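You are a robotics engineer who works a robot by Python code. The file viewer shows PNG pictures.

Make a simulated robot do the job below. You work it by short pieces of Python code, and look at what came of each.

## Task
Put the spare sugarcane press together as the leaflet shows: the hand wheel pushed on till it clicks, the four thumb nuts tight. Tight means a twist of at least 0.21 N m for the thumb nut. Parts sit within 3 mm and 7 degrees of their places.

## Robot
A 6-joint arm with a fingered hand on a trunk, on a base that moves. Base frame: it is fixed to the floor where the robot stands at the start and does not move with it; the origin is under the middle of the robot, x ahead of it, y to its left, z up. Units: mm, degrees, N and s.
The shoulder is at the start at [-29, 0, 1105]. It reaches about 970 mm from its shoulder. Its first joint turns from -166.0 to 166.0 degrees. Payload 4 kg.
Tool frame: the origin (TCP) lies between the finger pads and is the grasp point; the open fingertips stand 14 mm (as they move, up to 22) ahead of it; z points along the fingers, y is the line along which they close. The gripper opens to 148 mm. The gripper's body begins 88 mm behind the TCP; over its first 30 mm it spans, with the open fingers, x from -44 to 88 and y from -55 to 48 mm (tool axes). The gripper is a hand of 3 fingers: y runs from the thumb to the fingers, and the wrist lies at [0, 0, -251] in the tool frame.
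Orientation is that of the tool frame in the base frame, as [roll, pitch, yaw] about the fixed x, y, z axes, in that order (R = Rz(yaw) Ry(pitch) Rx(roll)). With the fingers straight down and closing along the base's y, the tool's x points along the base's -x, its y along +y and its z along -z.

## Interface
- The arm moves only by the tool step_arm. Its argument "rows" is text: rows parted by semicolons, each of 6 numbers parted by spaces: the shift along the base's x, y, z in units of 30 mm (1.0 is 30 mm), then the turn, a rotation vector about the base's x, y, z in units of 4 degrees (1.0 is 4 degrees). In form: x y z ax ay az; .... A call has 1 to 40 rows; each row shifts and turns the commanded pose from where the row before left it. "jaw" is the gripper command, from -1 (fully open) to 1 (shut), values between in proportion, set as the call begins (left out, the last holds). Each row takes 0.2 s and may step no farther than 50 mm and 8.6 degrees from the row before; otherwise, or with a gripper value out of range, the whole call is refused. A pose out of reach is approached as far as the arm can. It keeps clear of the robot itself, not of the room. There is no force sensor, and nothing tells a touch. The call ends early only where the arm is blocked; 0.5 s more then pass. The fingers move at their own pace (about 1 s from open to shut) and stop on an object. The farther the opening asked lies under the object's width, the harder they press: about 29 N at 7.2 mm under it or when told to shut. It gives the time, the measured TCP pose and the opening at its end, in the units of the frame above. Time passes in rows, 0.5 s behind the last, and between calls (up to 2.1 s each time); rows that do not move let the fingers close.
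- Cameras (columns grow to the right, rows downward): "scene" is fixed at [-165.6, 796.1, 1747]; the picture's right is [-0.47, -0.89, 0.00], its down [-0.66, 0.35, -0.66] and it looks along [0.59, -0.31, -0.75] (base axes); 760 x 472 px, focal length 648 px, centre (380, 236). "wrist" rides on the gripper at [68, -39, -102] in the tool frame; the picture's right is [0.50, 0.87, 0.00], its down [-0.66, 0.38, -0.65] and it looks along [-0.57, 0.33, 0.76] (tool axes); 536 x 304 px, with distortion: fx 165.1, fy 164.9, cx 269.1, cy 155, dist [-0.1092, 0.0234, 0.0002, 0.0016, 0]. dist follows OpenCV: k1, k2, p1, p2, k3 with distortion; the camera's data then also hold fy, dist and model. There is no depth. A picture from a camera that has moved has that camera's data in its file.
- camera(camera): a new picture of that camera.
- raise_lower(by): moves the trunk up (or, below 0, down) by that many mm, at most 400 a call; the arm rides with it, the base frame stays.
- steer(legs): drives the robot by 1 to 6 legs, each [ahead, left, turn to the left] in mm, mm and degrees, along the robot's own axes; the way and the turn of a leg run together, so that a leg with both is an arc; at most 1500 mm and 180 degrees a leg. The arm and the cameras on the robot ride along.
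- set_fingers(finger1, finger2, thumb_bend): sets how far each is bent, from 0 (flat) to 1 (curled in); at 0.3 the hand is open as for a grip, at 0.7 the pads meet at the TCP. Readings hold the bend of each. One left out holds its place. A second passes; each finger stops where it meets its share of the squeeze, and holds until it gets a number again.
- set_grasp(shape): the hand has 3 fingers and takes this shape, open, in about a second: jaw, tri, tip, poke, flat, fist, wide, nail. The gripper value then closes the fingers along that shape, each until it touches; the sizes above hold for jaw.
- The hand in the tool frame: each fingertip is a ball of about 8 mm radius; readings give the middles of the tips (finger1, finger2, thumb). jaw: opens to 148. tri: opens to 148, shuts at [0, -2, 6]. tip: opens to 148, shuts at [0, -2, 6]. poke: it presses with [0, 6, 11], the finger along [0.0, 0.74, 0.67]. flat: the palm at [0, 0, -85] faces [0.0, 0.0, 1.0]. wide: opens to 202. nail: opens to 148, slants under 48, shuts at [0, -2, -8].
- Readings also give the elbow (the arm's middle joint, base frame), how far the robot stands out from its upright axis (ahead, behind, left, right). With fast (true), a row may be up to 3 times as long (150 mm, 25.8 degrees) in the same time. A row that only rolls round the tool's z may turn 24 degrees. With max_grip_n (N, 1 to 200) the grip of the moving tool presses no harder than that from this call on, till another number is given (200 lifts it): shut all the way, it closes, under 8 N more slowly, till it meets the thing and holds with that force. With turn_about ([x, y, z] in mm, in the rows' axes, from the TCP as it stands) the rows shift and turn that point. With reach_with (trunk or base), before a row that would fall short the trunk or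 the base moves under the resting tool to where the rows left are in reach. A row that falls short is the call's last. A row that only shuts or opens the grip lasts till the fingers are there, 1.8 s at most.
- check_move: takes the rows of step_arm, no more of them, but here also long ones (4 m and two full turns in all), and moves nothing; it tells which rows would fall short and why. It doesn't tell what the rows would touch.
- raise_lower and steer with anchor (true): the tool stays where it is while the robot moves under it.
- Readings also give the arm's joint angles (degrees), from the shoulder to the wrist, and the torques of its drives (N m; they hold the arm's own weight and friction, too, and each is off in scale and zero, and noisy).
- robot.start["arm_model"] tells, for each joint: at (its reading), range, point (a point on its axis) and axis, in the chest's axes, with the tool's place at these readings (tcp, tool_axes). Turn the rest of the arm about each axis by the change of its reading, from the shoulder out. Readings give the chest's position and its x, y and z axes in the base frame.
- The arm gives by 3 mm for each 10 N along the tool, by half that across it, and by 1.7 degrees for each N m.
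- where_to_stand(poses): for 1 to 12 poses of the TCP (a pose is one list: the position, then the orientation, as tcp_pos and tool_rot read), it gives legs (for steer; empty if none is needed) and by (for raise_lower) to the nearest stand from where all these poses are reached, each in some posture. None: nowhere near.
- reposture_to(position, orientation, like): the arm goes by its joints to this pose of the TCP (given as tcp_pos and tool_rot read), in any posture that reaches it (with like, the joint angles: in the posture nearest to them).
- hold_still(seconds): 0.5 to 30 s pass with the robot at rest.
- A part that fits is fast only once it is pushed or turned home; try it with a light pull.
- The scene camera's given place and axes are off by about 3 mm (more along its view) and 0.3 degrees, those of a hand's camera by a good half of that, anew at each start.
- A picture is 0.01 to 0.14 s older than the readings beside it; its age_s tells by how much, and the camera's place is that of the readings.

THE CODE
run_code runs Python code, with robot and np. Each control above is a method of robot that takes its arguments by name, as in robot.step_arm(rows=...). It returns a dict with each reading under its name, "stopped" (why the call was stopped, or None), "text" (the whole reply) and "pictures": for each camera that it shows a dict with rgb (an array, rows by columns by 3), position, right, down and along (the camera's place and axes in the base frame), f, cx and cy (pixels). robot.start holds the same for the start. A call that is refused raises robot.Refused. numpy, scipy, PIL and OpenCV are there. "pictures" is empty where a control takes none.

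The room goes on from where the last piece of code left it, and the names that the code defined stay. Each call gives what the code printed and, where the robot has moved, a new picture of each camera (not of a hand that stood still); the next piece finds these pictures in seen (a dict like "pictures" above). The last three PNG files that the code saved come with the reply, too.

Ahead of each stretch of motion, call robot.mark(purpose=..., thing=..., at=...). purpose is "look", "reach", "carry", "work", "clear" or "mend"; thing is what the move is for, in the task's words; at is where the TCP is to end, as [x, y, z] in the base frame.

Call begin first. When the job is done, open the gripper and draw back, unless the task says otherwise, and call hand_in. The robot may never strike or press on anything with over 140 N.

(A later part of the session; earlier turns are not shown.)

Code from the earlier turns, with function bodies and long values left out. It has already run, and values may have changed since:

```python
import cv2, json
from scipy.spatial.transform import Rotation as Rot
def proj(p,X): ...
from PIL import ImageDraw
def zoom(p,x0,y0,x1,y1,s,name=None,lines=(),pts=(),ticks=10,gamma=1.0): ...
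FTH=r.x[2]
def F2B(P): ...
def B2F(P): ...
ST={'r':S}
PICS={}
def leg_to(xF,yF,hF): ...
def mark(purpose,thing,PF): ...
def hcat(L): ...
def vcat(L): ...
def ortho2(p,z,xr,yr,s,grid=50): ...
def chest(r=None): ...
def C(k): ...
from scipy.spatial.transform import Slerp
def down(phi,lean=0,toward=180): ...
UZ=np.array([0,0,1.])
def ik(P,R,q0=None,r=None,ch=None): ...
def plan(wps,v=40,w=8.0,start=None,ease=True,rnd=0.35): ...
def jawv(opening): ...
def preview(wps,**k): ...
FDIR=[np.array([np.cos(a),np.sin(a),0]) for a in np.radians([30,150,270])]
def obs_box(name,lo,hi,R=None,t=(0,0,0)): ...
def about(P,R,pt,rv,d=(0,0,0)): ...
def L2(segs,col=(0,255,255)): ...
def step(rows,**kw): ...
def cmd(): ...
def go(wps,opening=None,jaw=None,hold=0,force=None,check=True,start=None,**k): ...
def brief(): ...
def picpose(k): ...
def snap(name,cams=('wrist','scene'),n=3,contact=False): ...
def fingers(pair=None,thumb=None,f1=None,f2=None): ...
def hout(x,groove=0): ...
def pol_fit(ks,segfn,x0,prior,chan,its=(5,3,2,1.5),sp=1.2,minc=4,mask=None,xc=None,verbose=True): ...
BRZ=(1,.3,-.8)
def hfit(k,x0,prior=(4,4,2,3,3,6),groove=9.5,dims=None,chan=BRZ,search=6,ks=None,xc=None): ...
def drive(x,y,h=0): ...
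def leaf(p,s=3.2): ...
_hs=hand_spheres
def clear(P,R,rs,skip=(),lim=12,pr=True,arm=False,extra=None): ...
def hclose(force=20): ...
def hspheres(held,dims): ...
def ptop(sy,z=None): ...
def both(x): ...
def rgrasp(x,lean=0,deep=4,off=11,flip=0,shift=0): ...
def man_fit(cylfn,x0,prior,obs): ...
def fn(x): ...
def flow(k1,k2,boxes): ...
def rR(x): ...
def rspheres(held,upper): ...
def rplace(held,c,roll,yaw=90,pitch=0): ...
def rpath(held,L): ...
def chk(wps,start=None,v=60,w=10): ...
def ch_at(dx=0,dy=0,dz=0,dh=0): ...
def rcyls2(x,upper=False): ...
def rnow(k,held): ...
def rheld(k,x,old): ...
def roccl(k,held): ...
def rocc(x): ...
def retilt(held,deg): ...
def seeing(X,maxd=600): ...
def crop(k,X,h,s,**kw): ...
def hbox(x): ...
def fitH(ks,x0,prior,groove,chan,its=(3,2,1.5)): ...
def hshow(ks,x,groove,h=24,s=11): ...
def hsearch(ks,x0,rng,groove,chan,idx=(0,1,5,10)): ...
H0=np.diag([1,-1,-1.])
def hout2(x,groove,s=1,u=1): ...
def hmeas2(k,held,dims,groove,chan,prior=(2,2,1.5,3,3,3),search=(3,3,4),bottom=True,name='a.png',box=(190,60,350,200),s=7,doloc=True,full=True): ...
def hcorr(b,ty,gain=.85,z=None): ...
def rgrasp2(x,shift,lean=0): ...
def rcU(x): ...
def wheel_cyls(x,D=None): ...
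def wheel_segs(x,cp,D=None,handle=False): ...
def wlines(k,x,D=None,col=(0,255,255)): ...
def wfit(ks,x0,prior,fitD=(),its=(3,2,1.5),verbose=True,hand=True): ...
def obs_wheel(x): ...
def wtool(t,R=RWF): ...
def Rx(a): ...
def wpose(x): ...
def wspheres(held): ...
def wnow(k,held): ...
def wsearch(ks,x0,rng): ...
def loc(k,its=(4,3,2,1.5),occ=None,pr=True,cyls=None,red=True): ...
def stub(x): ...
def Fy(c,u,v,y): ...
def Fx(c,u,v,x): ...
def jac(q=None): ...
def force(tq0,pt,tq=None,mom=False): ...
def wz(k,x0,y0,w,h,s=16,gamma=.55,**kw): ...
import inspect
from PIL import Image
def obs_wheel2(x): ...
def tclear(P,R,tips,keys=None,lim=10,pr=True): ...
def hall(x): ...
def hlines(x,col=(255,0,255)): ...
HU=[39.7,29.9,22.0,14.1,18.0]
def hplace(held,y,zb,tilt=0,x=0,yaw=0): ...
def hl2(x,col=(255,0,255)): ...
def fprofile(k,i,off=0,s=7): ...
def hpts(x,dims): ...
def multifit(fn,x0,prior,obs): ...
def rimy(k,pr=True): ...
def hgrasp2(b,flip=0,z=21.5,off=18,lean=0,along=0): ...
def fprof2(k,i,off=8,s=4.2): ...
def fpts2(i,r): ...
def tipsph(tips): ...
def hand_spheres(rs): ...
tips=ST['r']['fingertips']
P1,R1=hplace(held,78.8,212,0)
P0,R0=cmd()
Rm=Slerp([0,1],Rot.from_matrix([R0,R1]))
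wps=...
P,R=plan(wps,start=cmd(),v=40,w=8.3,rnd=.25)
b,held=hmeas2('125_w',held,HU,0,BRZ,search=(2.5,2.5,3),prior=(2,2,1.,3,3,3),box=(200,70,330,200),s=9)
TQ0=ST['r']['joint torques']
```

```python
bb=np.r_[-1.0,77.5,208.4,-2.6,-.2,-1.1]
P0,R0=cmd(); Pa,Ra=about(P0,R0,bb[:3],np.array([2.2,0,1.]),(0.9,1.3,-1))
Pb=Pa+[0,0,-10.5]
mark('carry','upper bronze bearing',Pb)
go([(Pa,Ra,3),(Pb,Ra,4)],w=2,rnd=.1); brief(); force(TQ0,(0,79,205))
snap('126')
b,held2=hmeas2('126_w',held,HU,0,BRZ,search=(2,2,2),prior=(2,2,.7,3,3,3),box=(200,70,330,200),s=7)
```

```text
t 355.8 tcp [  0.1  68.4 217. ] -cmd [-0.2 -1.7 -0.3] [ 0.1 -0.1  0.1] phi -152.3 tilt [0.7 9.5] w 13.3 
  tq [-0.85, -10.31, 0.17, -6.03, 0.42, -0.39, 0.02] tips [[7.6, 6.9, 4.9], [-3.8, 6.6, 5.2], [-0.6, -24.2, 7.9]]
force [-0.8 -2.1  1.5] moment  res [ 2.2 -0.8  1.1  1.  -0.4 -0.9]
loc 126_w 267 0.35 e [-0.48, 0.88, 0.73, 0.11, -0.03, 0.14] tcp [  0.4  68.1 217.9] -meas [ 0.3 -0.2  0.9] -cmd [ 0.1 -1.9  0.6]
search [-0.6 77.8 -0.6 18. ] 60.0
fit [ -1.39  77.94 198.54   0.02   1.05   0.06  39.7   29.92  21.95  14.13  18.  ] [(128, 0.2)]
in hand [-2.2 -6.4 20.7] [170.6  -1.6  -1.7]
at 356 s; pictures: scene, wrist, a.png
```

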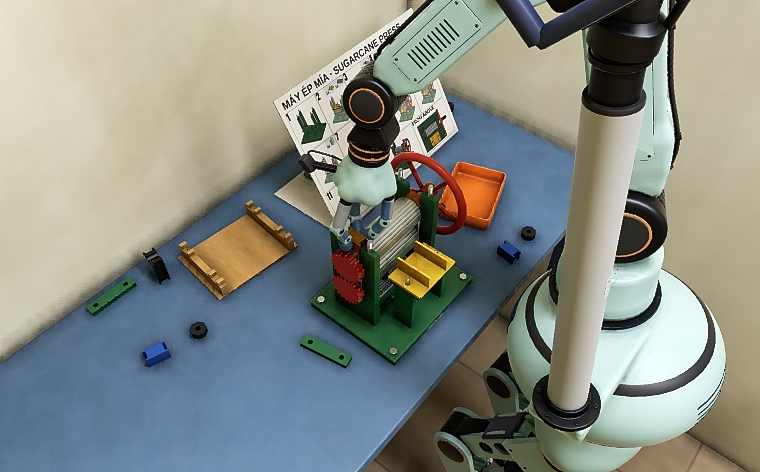

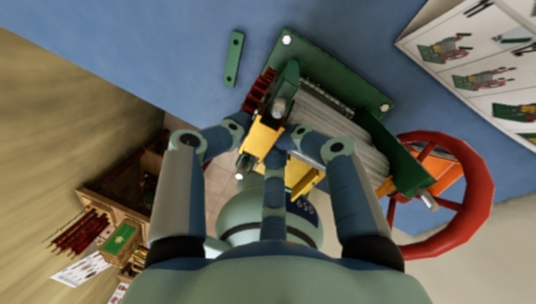

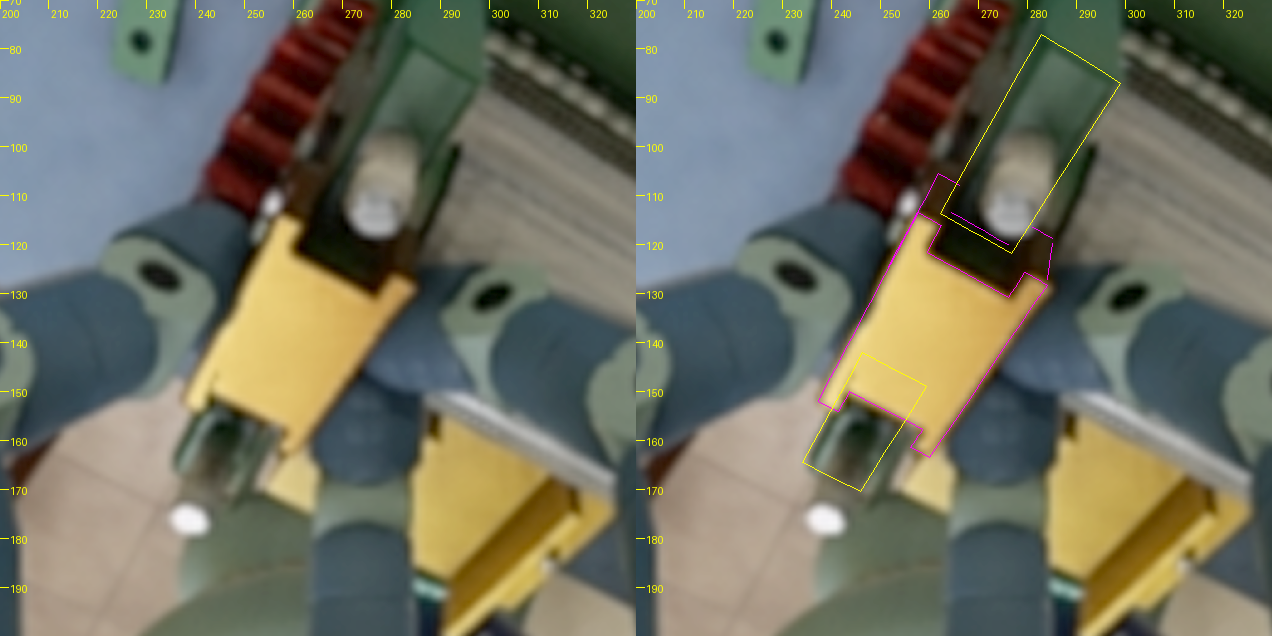

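```python
P0,R0=cmd()
mark('clear','upper bronze bearing',P0+[0,-6,50])
step(['0 0 0 0 0 0']*2,jaw=jawv(46)); print(ST['r']['fingertips'])
snap('127',cams=('wrist','scene'),n=2); loc('127_w')
bsL=np.r_[0,78.8,162,0,0,0,HU]
hcat([zoom(C('127_w'),200,60,330,190,6,gamma=.6,lines=hlines(bsL)),crop('127_s',(0,79,200),26,12,gamma=.7,lines=hl2(bsL))]).save('a.png')
print([(k,PICS[k].get('robot')) for k in list(PICS)[:3]], PICS['127_s'].keys())
```

```text
[[26.9, 15.9, 6.7], [-26.3, 15.7, 6.5], [0.1, -31.1, 6.6]]
loc 127_w 291 0.41 e [-0.38, 0.78, 0.71, 0.09, 0.02, 0.09] tcp [  0.9  68.5 217.3] -meas [ 0.2 -1.5  0.8] -cmd [ 0.6 -1.6 -0. ]
[('0_w', None), ('0_s', None), ('1_w', None)] dict_keys(['position', 'right', 'down', 'along', 'f', 'cx', 'cy', 'age_s', 'rgb', 'tcp', 'rot', 'tips'])
at 357 s; pictures: scene, wrist, a.png
```

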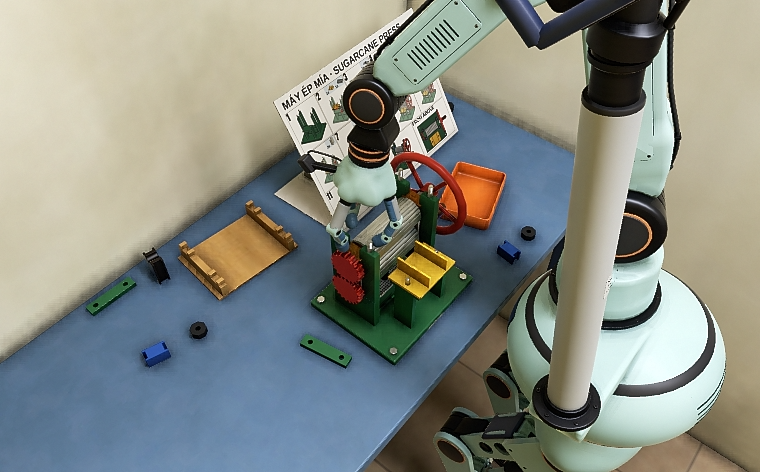

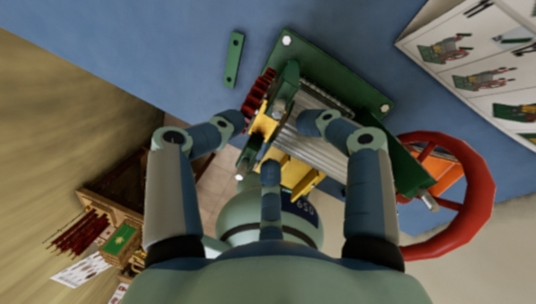

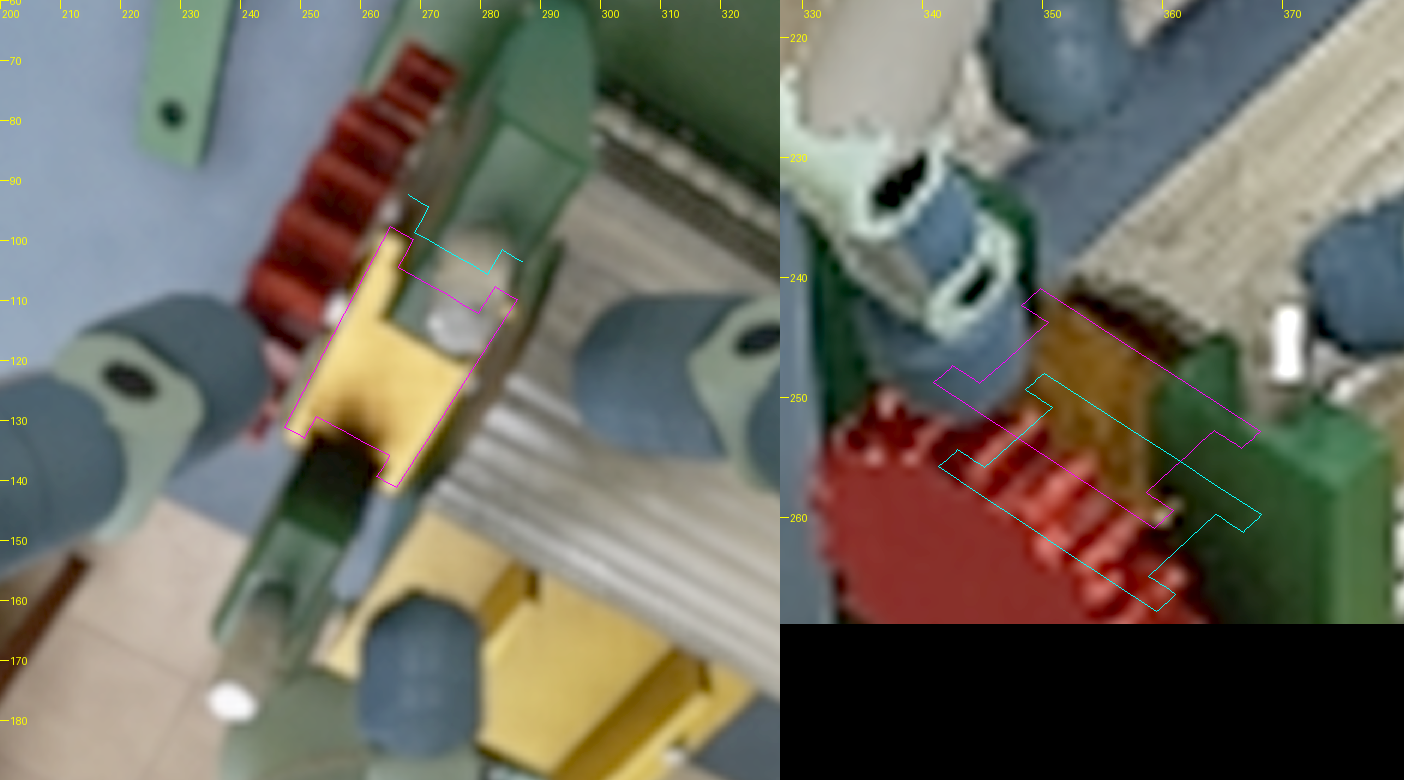

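```python
obs_box('brL',(-20,67.8,162),(20,89.8,181))
ks=[k for k in PICS if k.endswith('_s')]; print(ks)
sel=[k for k in ['0_s','1_s','3_s','6_s','20_s','33_s','49_s','70_s','96_s'] if k in PICS]
ims=[Image.fromarray(PICS[k]['rgb']).resize((532,330)) for k in sel]
for I,k in zip(ims,sel): ImageDraw.Draw(I).text((5,5),k,fill=(255,0,0))
vcat([hcat(ims[i:i+3]) for i in range(0,len(ims),3)]).save('a.png')
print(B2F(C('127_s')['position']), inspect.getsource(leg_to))
```

```text
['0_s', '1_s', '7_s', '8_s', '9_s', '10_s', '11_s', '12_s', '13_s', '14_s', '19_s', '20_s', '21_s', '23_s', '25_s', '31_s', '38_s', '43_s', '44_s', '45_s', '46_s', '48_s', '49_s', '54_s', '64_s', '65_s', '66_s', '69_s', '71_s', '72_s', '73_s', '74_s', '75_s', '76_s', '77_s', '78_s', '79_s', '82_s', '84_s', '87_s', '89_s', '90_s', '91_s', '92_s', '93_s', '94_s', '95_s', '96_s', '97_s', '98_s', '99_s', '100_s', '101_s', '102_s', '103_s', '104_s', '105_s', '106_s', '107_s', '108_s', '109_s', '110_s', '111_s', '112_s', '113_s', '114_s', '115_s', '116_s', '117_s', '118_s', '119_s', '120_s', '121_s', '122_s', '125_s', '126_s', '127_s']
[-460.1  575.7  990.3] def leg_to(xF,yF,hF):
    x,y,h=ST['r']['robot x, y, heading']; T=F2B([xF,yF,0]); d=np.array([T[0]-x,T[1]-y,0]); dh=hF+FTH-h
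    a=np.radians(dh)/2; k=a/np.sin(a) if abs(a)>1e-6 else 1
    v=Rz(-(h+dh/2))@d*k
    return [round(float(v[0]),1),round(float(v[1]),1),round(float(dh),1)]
at 357 s; pictures: a.png
```

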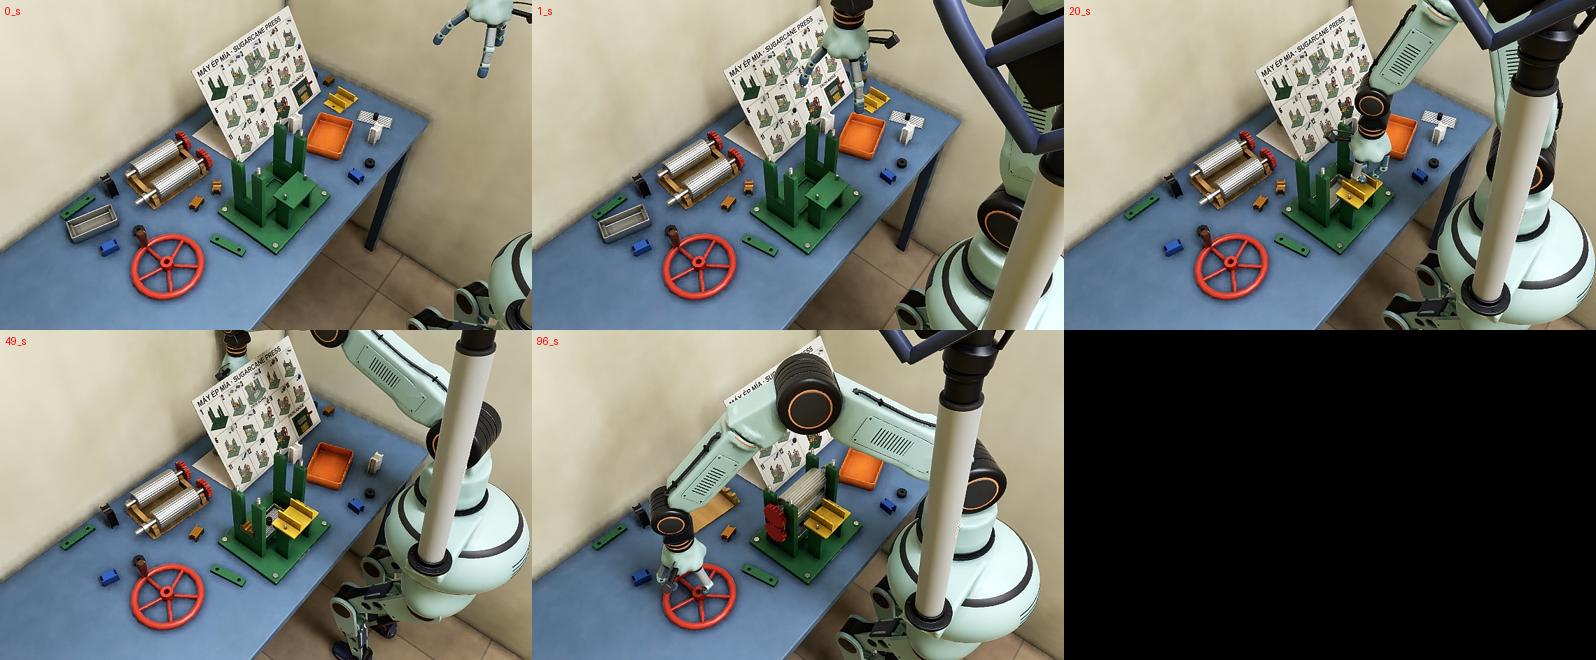

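```python
sel=['7_s','10_s','38_s','66_s','69_s','74_s','90_s','92_s','84_s']
ims=[Image.fromarray(PICS[k]['rgb']).resize((532,330)) for k in sel]
for I,k in zip(ims,sel): ImageDraw.Draw(I).text((5,5),k,fill=(255,0,0))
vcat([hcat(ims[i:i+3]) for i in range(0,len(ims),3)]).save('a.png')
def robF():
    x,y,h=ST['r']['robot x, y, heading']; return B2F(np.array([x,y,0.]))[:2],h-FTH
print(robF(), B2F(chest()[0]))
T={'blueA':((-138,-214,26),down(-150)),'nutA':((-141,-286,22),down(-150)),'blueB':((207,370,26),down(-60)),'capA':((-10,175,20),down(-150)),'capB':((380,343,20),down(-60,12,180)),'nutB':((189,290,22),down(-60)),'nutC':((220,-515,22),down(-60)),'nutD':((310,-506,22),down(-60)),'LF':((-32,79,232),down(-60)),'RF':((-32,-79,232),down(-60)),'RFlean':((-32,-79,232),down(-60,20,90))}
def reachtab(x,y,h=0,dz=0):
    (x0,y0),h0=robF(); ch=ch_at(x-x0,y-y0,dz,h-h0); o=[]
    for n,(P,R) in T.items():
        q,e=ik(np.array(P,float),R,q0=[0,25,0,110,0,45,0],ch=ch); o.append('%s %.0f%s'%(n,q[3],'' if e<1 else '!%.0f'%e))
    print((x,y,h),' '.join(o))
for s in [(-288,-115),(-288,0),(-288,40),(-288,100),(-310,30),(-330,0),(-288,-200)]: reachtab(*s)
print([ (j['range']) for j in robot.start['arm_model']['joints']] if 'joints' in robot.start['arm_model'] else robot.start['arm_model'])
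```

```text
(array([-287.6, -115.4]), -0.20184911132404082) [-348.6 -115.3  350.8]
(-288, -115, 0) blueA 157 nutA 151 blueB 25 capA 119 capB 12!57 nutB 63 nutC 54 nutD 12!16 LF 130 RF 140 RFlean 137
(-288, 0, 0) blueA 145 nutA 135 blueB 65 capA 132 capB 12!10 nutB 83 nutC 12!19 nutD 12!67 LF 138 RF 138 RFlean 141
(-288, 40, 0) blueA 140 nutA 129 blueB 73 capA 135 capB 25 nutB 88 nutC 12!41 nutD 12!87 LF 140 RF 136 RFlean 141
(-288, 100, 0) blueA 131 nutA 119 blueB 81 capA 139 capB 44 nutB 94 nutC 12!75 nutD 12!118 LF 140 RF 132 RFlean 139
(-310, 30, 0) blueA 139 nutA 129 blueB 65 capA 131 capB 12!15 nutB 82 nutC 12!48 nutD 12!95 LF 136 RF 133 RFlean 137
(-330, 0, 0) blueA 140 nutA 131 blueB 51 capA 125 capB 12!39 nutB 72 nutC 12!43 nutD 12!93 LF 132 RF 132 RFlean 134
(-288, -200, 0) blueA 161 nutA 158 blueB 12!42 capA 107 capB 12!98 nutB 35 nutC 72 nutD 39 LF 121 RF 136 RFlean 130
{'at': [8.65, 1.19, 0.0, 101.28, 1.38, 69.01, -99.05], 'range': [[-164.0, 164.0], [-84.0, 118.0], [0.0, 0.0], [2.0, 147.0], [-164.0, 164.0], [-115.0, 115.0], [-172.0, 172.0]], 'point': [[30.0, 0.0, -167.5], [30.0, 0.0, 0.0], [32.3, -0.4, 112.3], [75.3, -6.9, 373.5], [190.2, -24.4, 386.8], [417.0, -58.9, 336.0], [427.5, -58.9, 266.8]], 'axis': [[0.0, 0.0, -1.0], [0.1504, 0.9886, 0.0], [0.0, 0.0, 0.0], [0.1504, 0.9886, 0.0], [0.9653, -0.1468, -0.216], [0.1555, 0.9876, 0.0236], [0.1499, 0.0, -0.9887]], 'slides': [False, False, False, False, False, False, False], 'tcp': [454.6, -58.9, 88.1], 'tool_axes': [[-0.9887, 0.0, -0.1499], [0.0, 1.0, 0.0], [0.1499, 0.0, -0.9887]]}
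at 357 s; pictures: a.png
```

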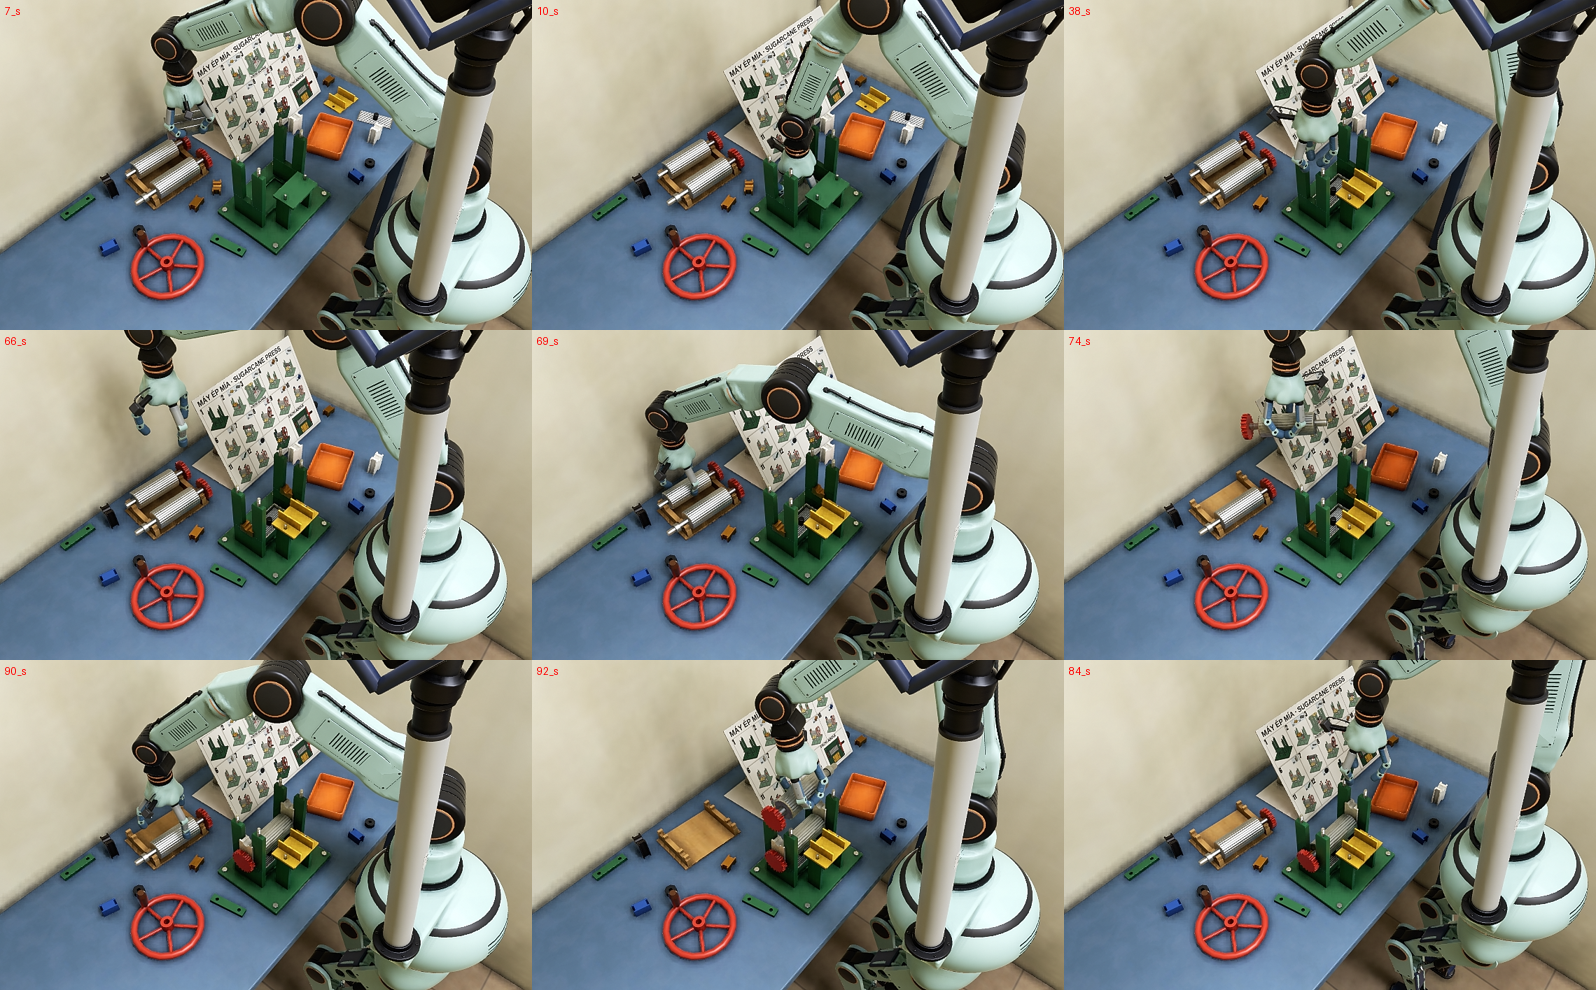

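```python
for n,X in dict(capA=(-10,175,7),capB=(380,343,7),blueB=(207,370,24),blueA=(-138,-214,24),nutA=(-141,-286,15),nutB=(189,290,15),nutC=(220,-515,15),nutD=(310,-506,15)).items(): print(n,seeing(X,420)[:7])
```

```text
capA [(245, '13_w', [117.0, 157.0]), (246, '14_w', [115.0, 155.0]), (247, '12_w', [117.0, 157.0]), (248, '10_w', [123.0, 153.0]), (251, '11_w', [120.0, 155.0]), (254, '9_w', [127.0, 152.0]), (295, '25_w', [155.0, 12.0])]
capB [(212, '5_w', [290.0, 199.0]), (254, '4_w', [283.0, 161.0]), (375, '97_w', [444.0, 195.0]), (384, '96_w', [433.0, 181.0]), (407, '3_w', [339.0, 46.0])]
blueB [(99, '5_w', [252.0, 30.0]), (168, '4_w', [252.0, 24.0]), (212, '97_w', [414.0, 148.0]), (226, '96_w', [400.0, 131.0]), (280, '6_w', [280.0, 52.0])]
blueA [(273, '58_w', [133.0, 211.0]), (274, '56_w', [115.0, 204.0]), (278, '59_w', [143.0, 202.0]), (278, '60_w', [143.0, 203.0]), (287, '55_w', [127.0, 184.0]), (335, '13_w', [410.0, 211.0]), (336, '10_w', [412.0, 214.0])]
nutA [(360, '17_w', [73.0, 200.0]), (379, '18_w', [100.0, 175.0]), (380, '16_w', [107.0, 166.0]), (389, '13_w', [446.0, 203.0]), (390, '10_w', [449.0, 207.0]), (390, '11_w', [442.0, 200.0]), (390, '12_w', [443.0, 204.0])]
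nutB [(141, '5_w', [124.0, 58.0]), (178, '124_w', [485.0, 8.0]), (184, '122_w', [468.0, 11.0]), (200, '4_w', [168.0, 42.0]), (285, '33_w', [29.0, 165.0]), (290, '37_w', [16.0, 123.0]), (299, '32_w', [77.0, 141.0])]
nutC [(165, '110_w', [308.0, 140.0]), (190, '108_w', [311.0, 126.0]), (335, '51_w', [119.0, 209.0]), (335, '52_w', [119.0, 210.0]), (343, '50_w', [127.0, 199.0]), (346, '53_w', [134.0, 201.0]), (398, '56_w', [417.0, 234.0])]
nutD [(207, '109_w', [382.0, 180.0]), (221, '110_w', [374.0, 165.0]), (243, '108_w', [370.0, 151.0]), (309, '51_w', [177.0, 225.0]), (365, '49_w', [231.0, 194.0]), (418, '80_w', [298.0, 229.0])]
at 357 s; pictures: none, as the robot has not moved
```

```python
vcat([hcat([ortho2(C('127_s'),7,(-70,50),(135,215),5,10),ortho2(C('125_w'),7,(-70,50),(135,215),5,10),ortho2(C('127_s'),7,(340,430),(285,405),5,10)]),
hcat([crop('5_w',(380,343,5),45,5,gamma=.7),crop('5_w',(207,370,15),55,4,gamma=.7),crop('5_w',(189,290,10),35,6.3,gamma=.6),crop('109_w',(310,-506,10),22,10,gamma=.6)])]).save('a.png')
leaf(C('108_w')).save('b.png')
```

```text
at 357 s; pictures: a.png, b.png
```

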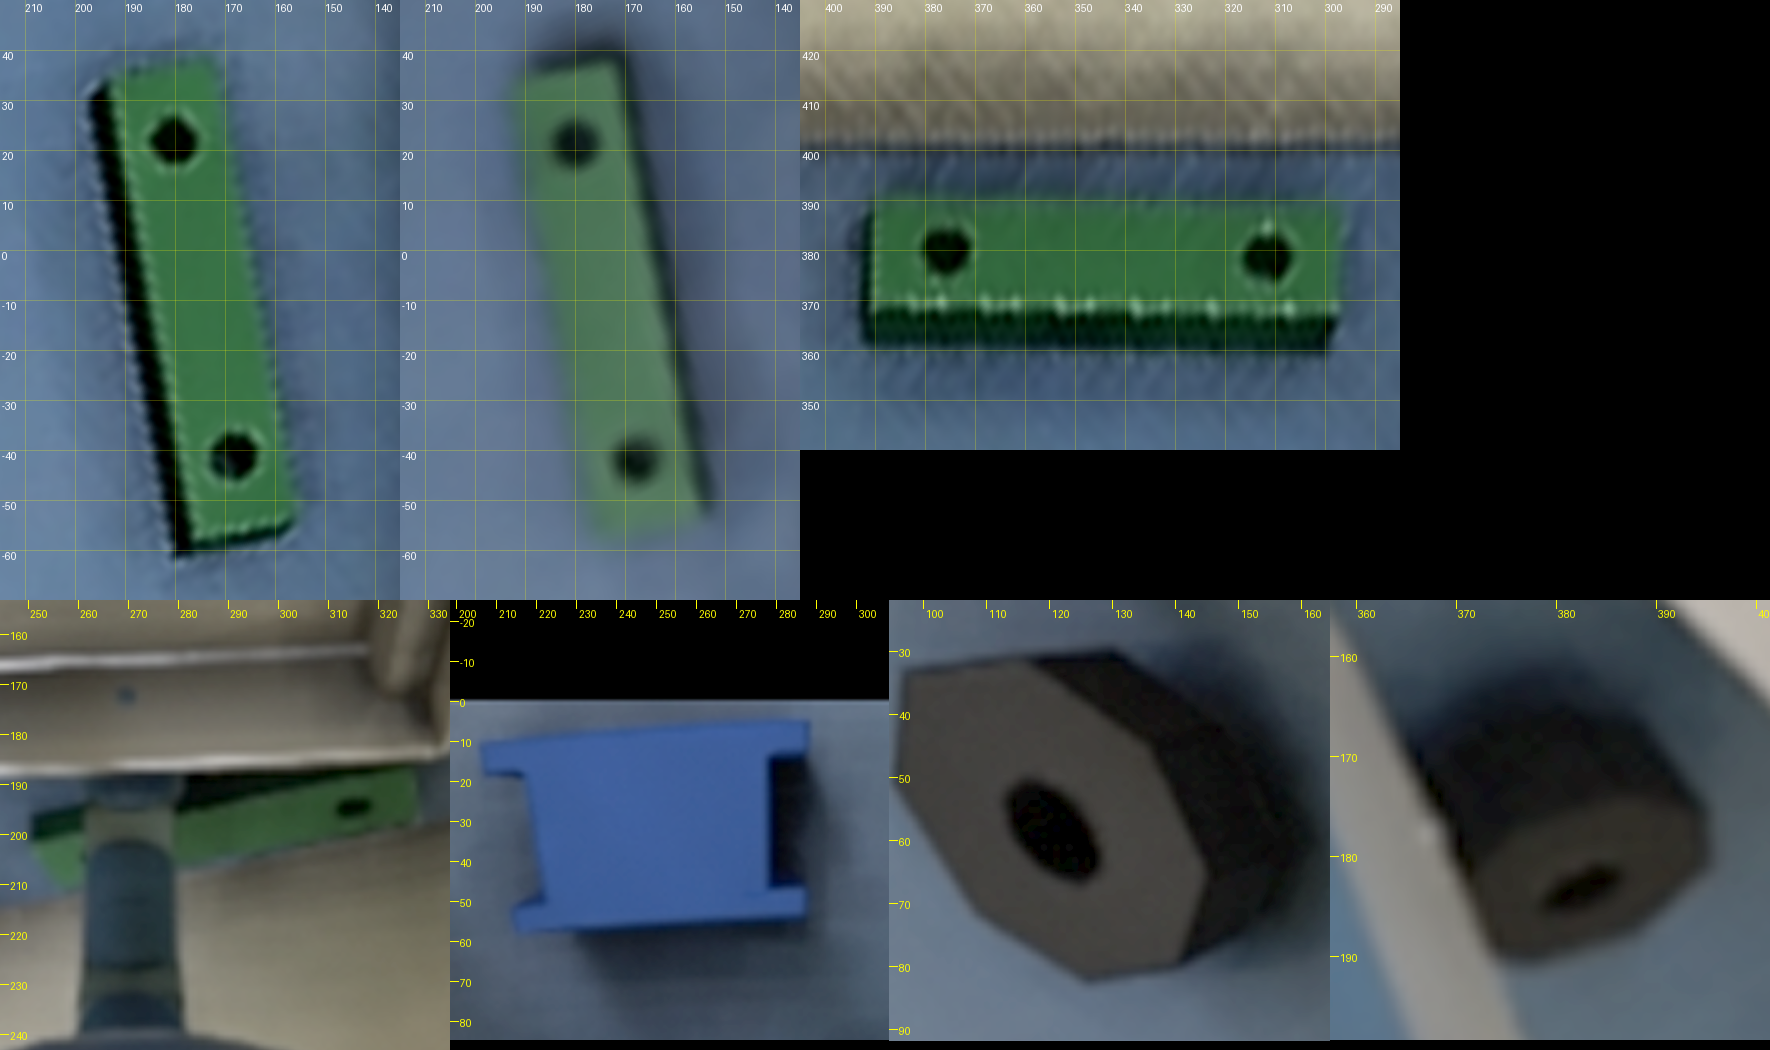

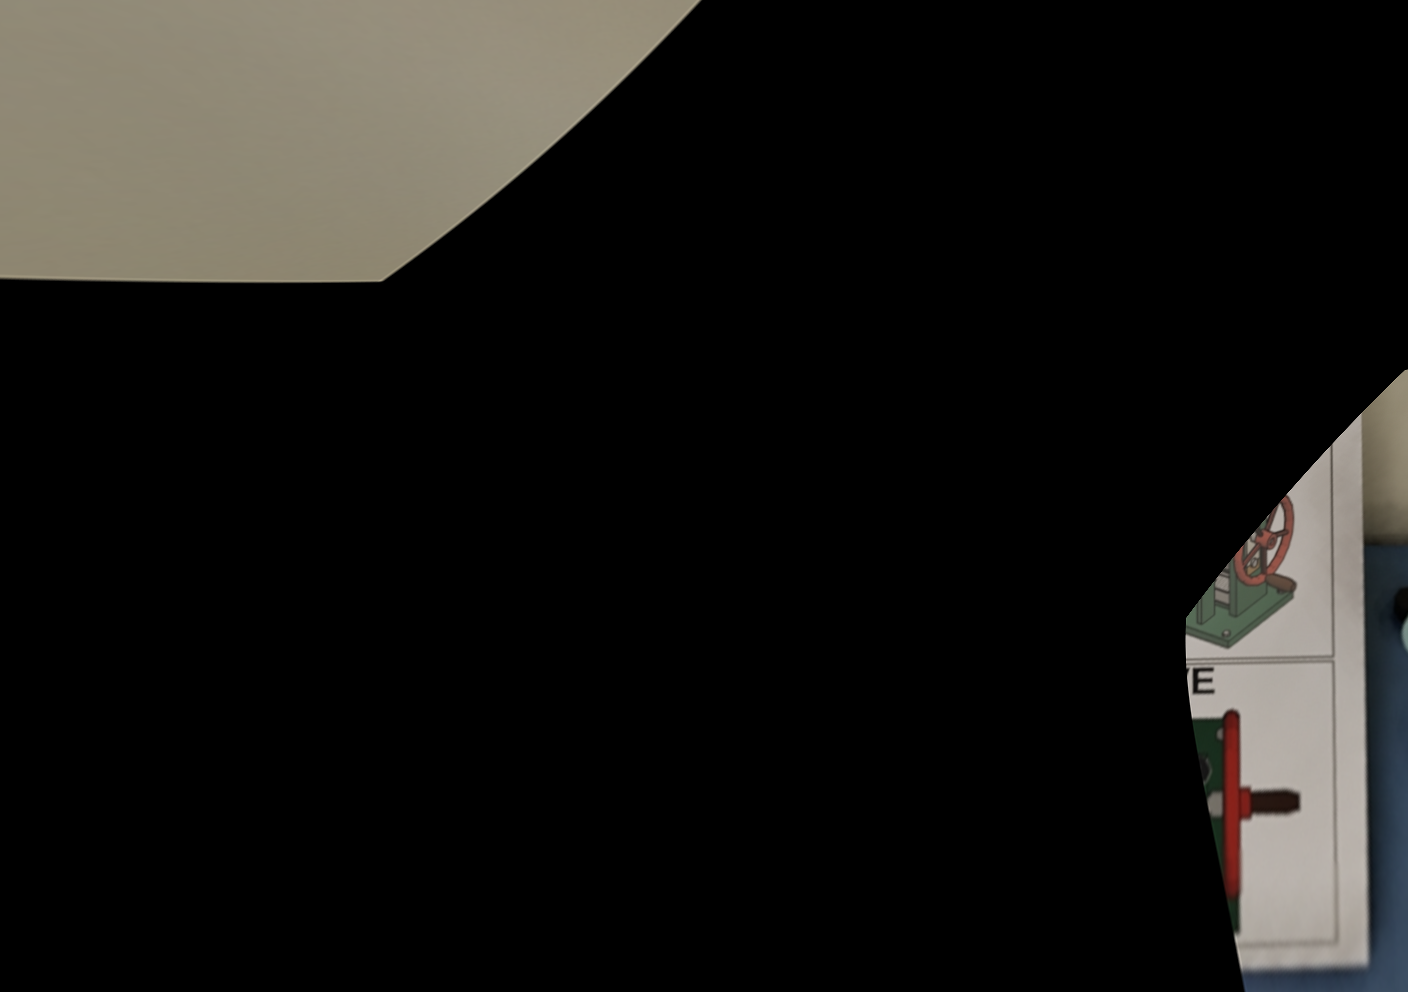

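```python
BLU=(-.6,-.4,1)
HBL=[39.7,29.9,22.0,14.1,24.]
bB=hsearch(['127_s','5_w','4_w'],np.r_[207,370,0,0,0,100,HBL],(8,8,40,5),0,BLU)
bB=pol_fit(['127_s','5_w','4_w','96_w'],lambda x:hout(x,0),bB,[3,3,.1,.3,.3,4,1,1,1,1,3],BLU,its=(2,1.5,1.2))
bA=hsearch(['127_s','122_s'],np.r_[-138,-214,0,0,0,0,HBL],(8,8,40,.1),0,BLU)
vcat([hshow(['127_s','5_w','96_w'],bB,0),hshow(['127_s','58_w','113_w'],bA,0)]).save('a.png')
for s in [(-283,140),(-280,120)]:
    T['capB']=((375,344,20),down(-60,6,180)); reachtab(*s)
```

```text
search [207.5 368.4  71.9  22. ] 123.5
fit [207.68 368.73  -0.    -0.06   0.25  72.17  40.44  30.87  22.5   14.65  20.56] [(114, 0.29), (77, 0.14), (114, 0.31), (56, 0.32)]
search [-138.9 -215.    -9.5   24.1] 39.3
(-283, 140, 0) blueA 125 nutA 112 blueB 87 capA 141 capB 43 nutB 98 nutC 12!96 nutD 12!138 LF 140 RF 128 RFlean 137
(-280, 120, 0) blueA 128 nutA 116 blueB 86 capA 141 capB 41 nutB 97 nutC 12!83 nutD 12!125 LF 141 RF 131 RFlean 139
at 357 s; pictures: a.png
```

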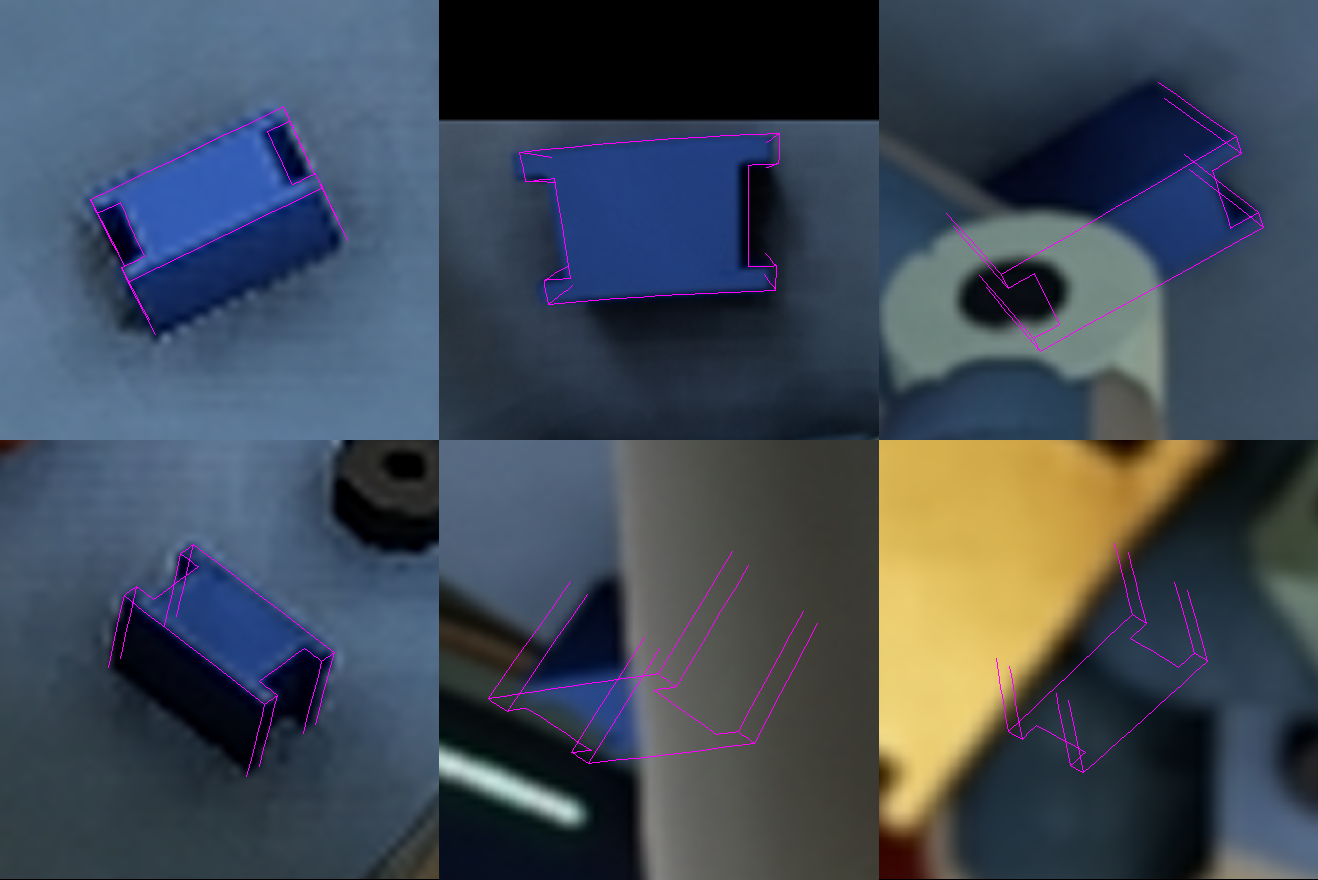

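```python
P0,R0=cmd()
mark('clear','upper bronze bearing',P0+[0,-4,62])
go([(P0+[0,-4,62],None)],v=25)
mark('reach','blue block',cmd()[0]+[2,220,0])
drive(-285,105,0); print(robF()); brief()
snap('128'); loc('128_w')
```

```text
t 361.0 stop None tcpF [  1.9 283.2 276.9] rot [-170.3, -0.3, 20.3] w 46.4 bend [0.58, 0.58, 0.57] 
 tips [[27.3, 17.1, 5.8], [-26.1, 14.4, 5.9], [0.1, -31.1, 6.6]] 
 q [-25.9, -5.0, 0.0, 127.3, 6.5, 45.4, 113.1] tq [-0.71, -8.49, 0.14, -6.26, 0.31, -0.1, -0.01] 
 robotF [-286.8  105.9] -0.3 chestF [-345.8  103.1  349.4] [-256.0, 61.0] [384.0, 290.0, 332.0, 260.0]
(array([-286.8,  105.9]), -0.3018491113240387)
t 361.0 tcp [  1.9 283.2 276.9] -cmd [-0.9  0.  -0.8] [0. 0. 0.] phi -152.4 tilt [0.6 9.6] w 46.4 
  tq [-0.71, -8.49, 0.14, -6.26, 0.31, -0.1, -0.01] tips [[27.3, 17.1, 5.8], [-26.1, 14.4, 5.9], [0.1, -31.1, 6.6]]
loc 128_w 293 0.38 e [0.12, -0.33, -0.56, -0.07, -0.08, -0.07] tcp [  3.9 284.4 278.3] -meas [2.  1.2 1.4] -cmd [1.1 1.2 0.6]
at 361 s; pictures: scene, wrist
```

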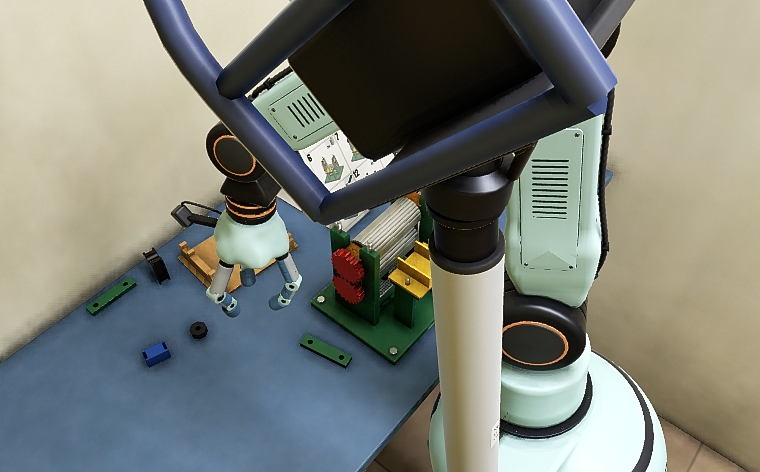

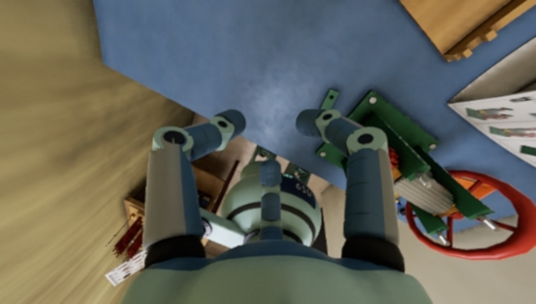

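```python
HBL=[39.7,29.9,22.0,14.1,23.]
Pg,Rg=hgrasp2(bB,0,25.5,17.5,8); print(Pg)
P0,R0=cmd(); Rm=Slerp([0,1],Rot.from_matrix([R0,Rg]))
wps=[(Pg+[-15,-8,110],Rm(.9).as_matrix()),(Pg+Rg[:,2]*-36,Rg,30)]
P,R=plan(wps,start=cmd(),v=45,w=8.3); clear(P,R,(30,30,31),lim=25,arm=True)
mark('reach','blue block',wps[-1][0])
go(wps,v=45,w=8.3); brief()
snap('129')
b=hfit('129_w',bB,groove=0,dims=HBL,chan=BLU,prior=(3,3,2,.3,.3,4),search=3)
hcat([zoom(C('129_w'),210,60,330,170,6,gamma=.7),zoom(C('129_w'),210,60,330,170,6,gamma=.7,lines=hlines(b))]).save('a.png')
```

```text
[225.8 362.9  22.9]
clear: []
t 364.0 tcp [230.3 363.2  60.5] -cmd [-0.3  1.8  1.9] [-0.1 -0.3  0.1] phi -77.9 tilt [-7.3  2.3] w 46.4 
  tq [-1.81, -21.92, 0.13, -5.99, 0.23, 0.11, 0.05] tips [[27.3, 17.1, 5.8], [-26.1, 14.4, 5.9], [0.1, -31.1, 6.6]]
fit [207.52 368.23  -0.66  -0.08   0.38  71.85  39.7   29.91  21.98  14.1   23.  ] [(90, 0.1)]
at 364 s; pictures: scene, wrist, a.png
```

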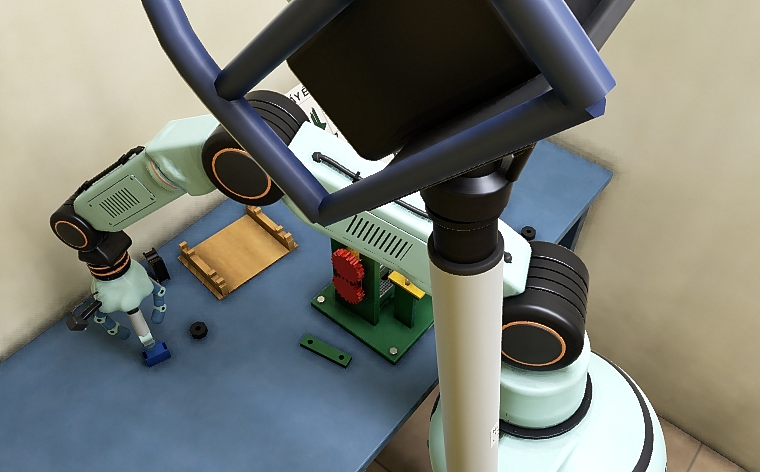

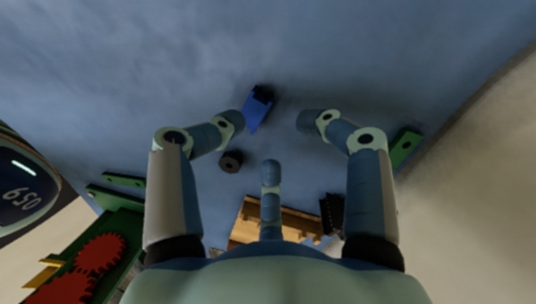

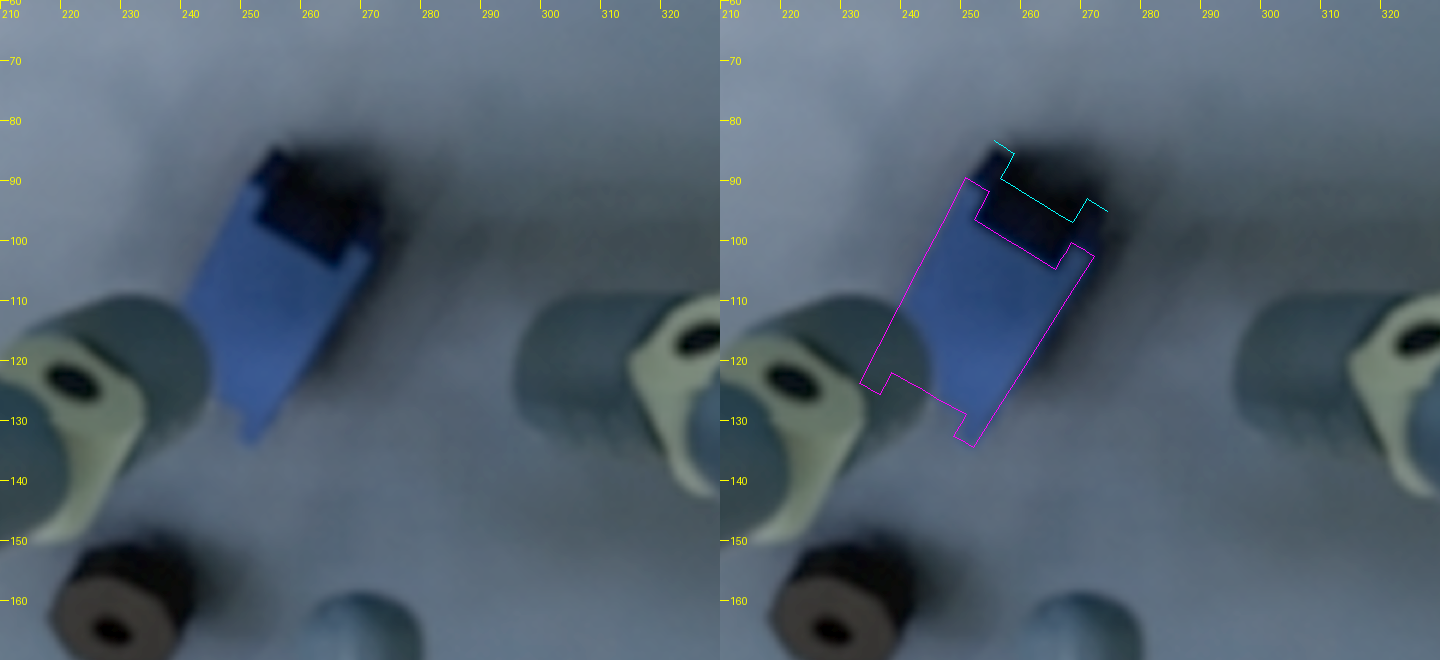

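```python
Pg,Rg=hgrasp2(b,0,25.,17.5,8); print(Pg)
mark('reach','blue block',Pg)
fingers(pair=9,thumb=42)
go([(Pg+Rg[:,2]*-16,Rg),(Pg,Rg,10)],v=18); brief()
hclose(18)
mark('carry','blue block',(0,70,222))
go([(cmd()[0]+[0,0,24],None)],v=14); brief()
snap('130',cams=('wrist',))
HBL=[39.7,29.9,22.0,14.1,21.]
b,held=hmeas2('130_w',(Rx(-8)@H0,np.array([0,-6.5,22.])),HBL,0,BLU,doloc=False,search=(4,3,5),box=(215,85,315,180),s=11)
```

```text
[225.6 362.3  22.4]
t 366.4 tcp [224.9 361.5  22.2] -cmd [-0.7 -0.8 -0.2] [-0.2 -0.3 -0.1] phi -78.4 tilt [-7.3  2.3] w 33.5 
  tq [-2.23, -23.0, 0.13, -5.58, 0.18, 0.09, 0.06] tips [[9.3, 5.0, 5.9], [-9.3, 4.6, 5.8], [-0.5, -43.6, 6.5]]
t 367.7 tcp [225.5 361.9  23.5] -cmd [-0.1 -0.4  1.1] [-0.2 -0.2 -0.1] phi -78.4 tilt [-7.4  2.3] w 19.3 
  tq [-2.17, -21.24, 0.2, -5.78, 0.03, -0.04, 0.07] tips [[5.6, 4.5, 2.5], [-6.0, 4.2, 3.0], [0.0, -29.7, 9.9]]
t 368.4 tcp [226.  363.   24.6] -cmd [0.4 0.7 2.2] [-0.2 -0.3 -0.1] phi -78.4 tilt [-7.3  2.3] w 12.5 
  tq [-1.39, -20.95, 0.15, -5.33, 0.03, -0.13, 0.04] tips [[4.3, 7.8, 5.6], [-9.7, 8.4, 5.5], [-0.3, -25.1, 9.7]]
t 369.4 tcp [226.3 362.7  45.6] -cmd [ 0.7  0.4 -0.8] [-0.2 -0.3 -0.1] phi -78.4 tilt [-7.3  2.3] w 13.2 
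  tq [-1.86, -22.29, 0.16, -6.29, 0.2, 0.24, 0.07] tips [[3.9, 7.3, 5.3], [-7.8, 7.8, 3.9], [-0.4, -24.3, 7.7]]
search [216.8 365.8  69.2  21. ] 18.8
fit [215.79 366.84  26.64   2.81   0.47  69.21  39.7   29.9   22.    14.1   21.  ] [(95, 0.27)]
in hand [ 0.7 -8.3 21.2] [175.   -0.    2.7]
at 369 s; pictures: scene, wrist, a.png
```

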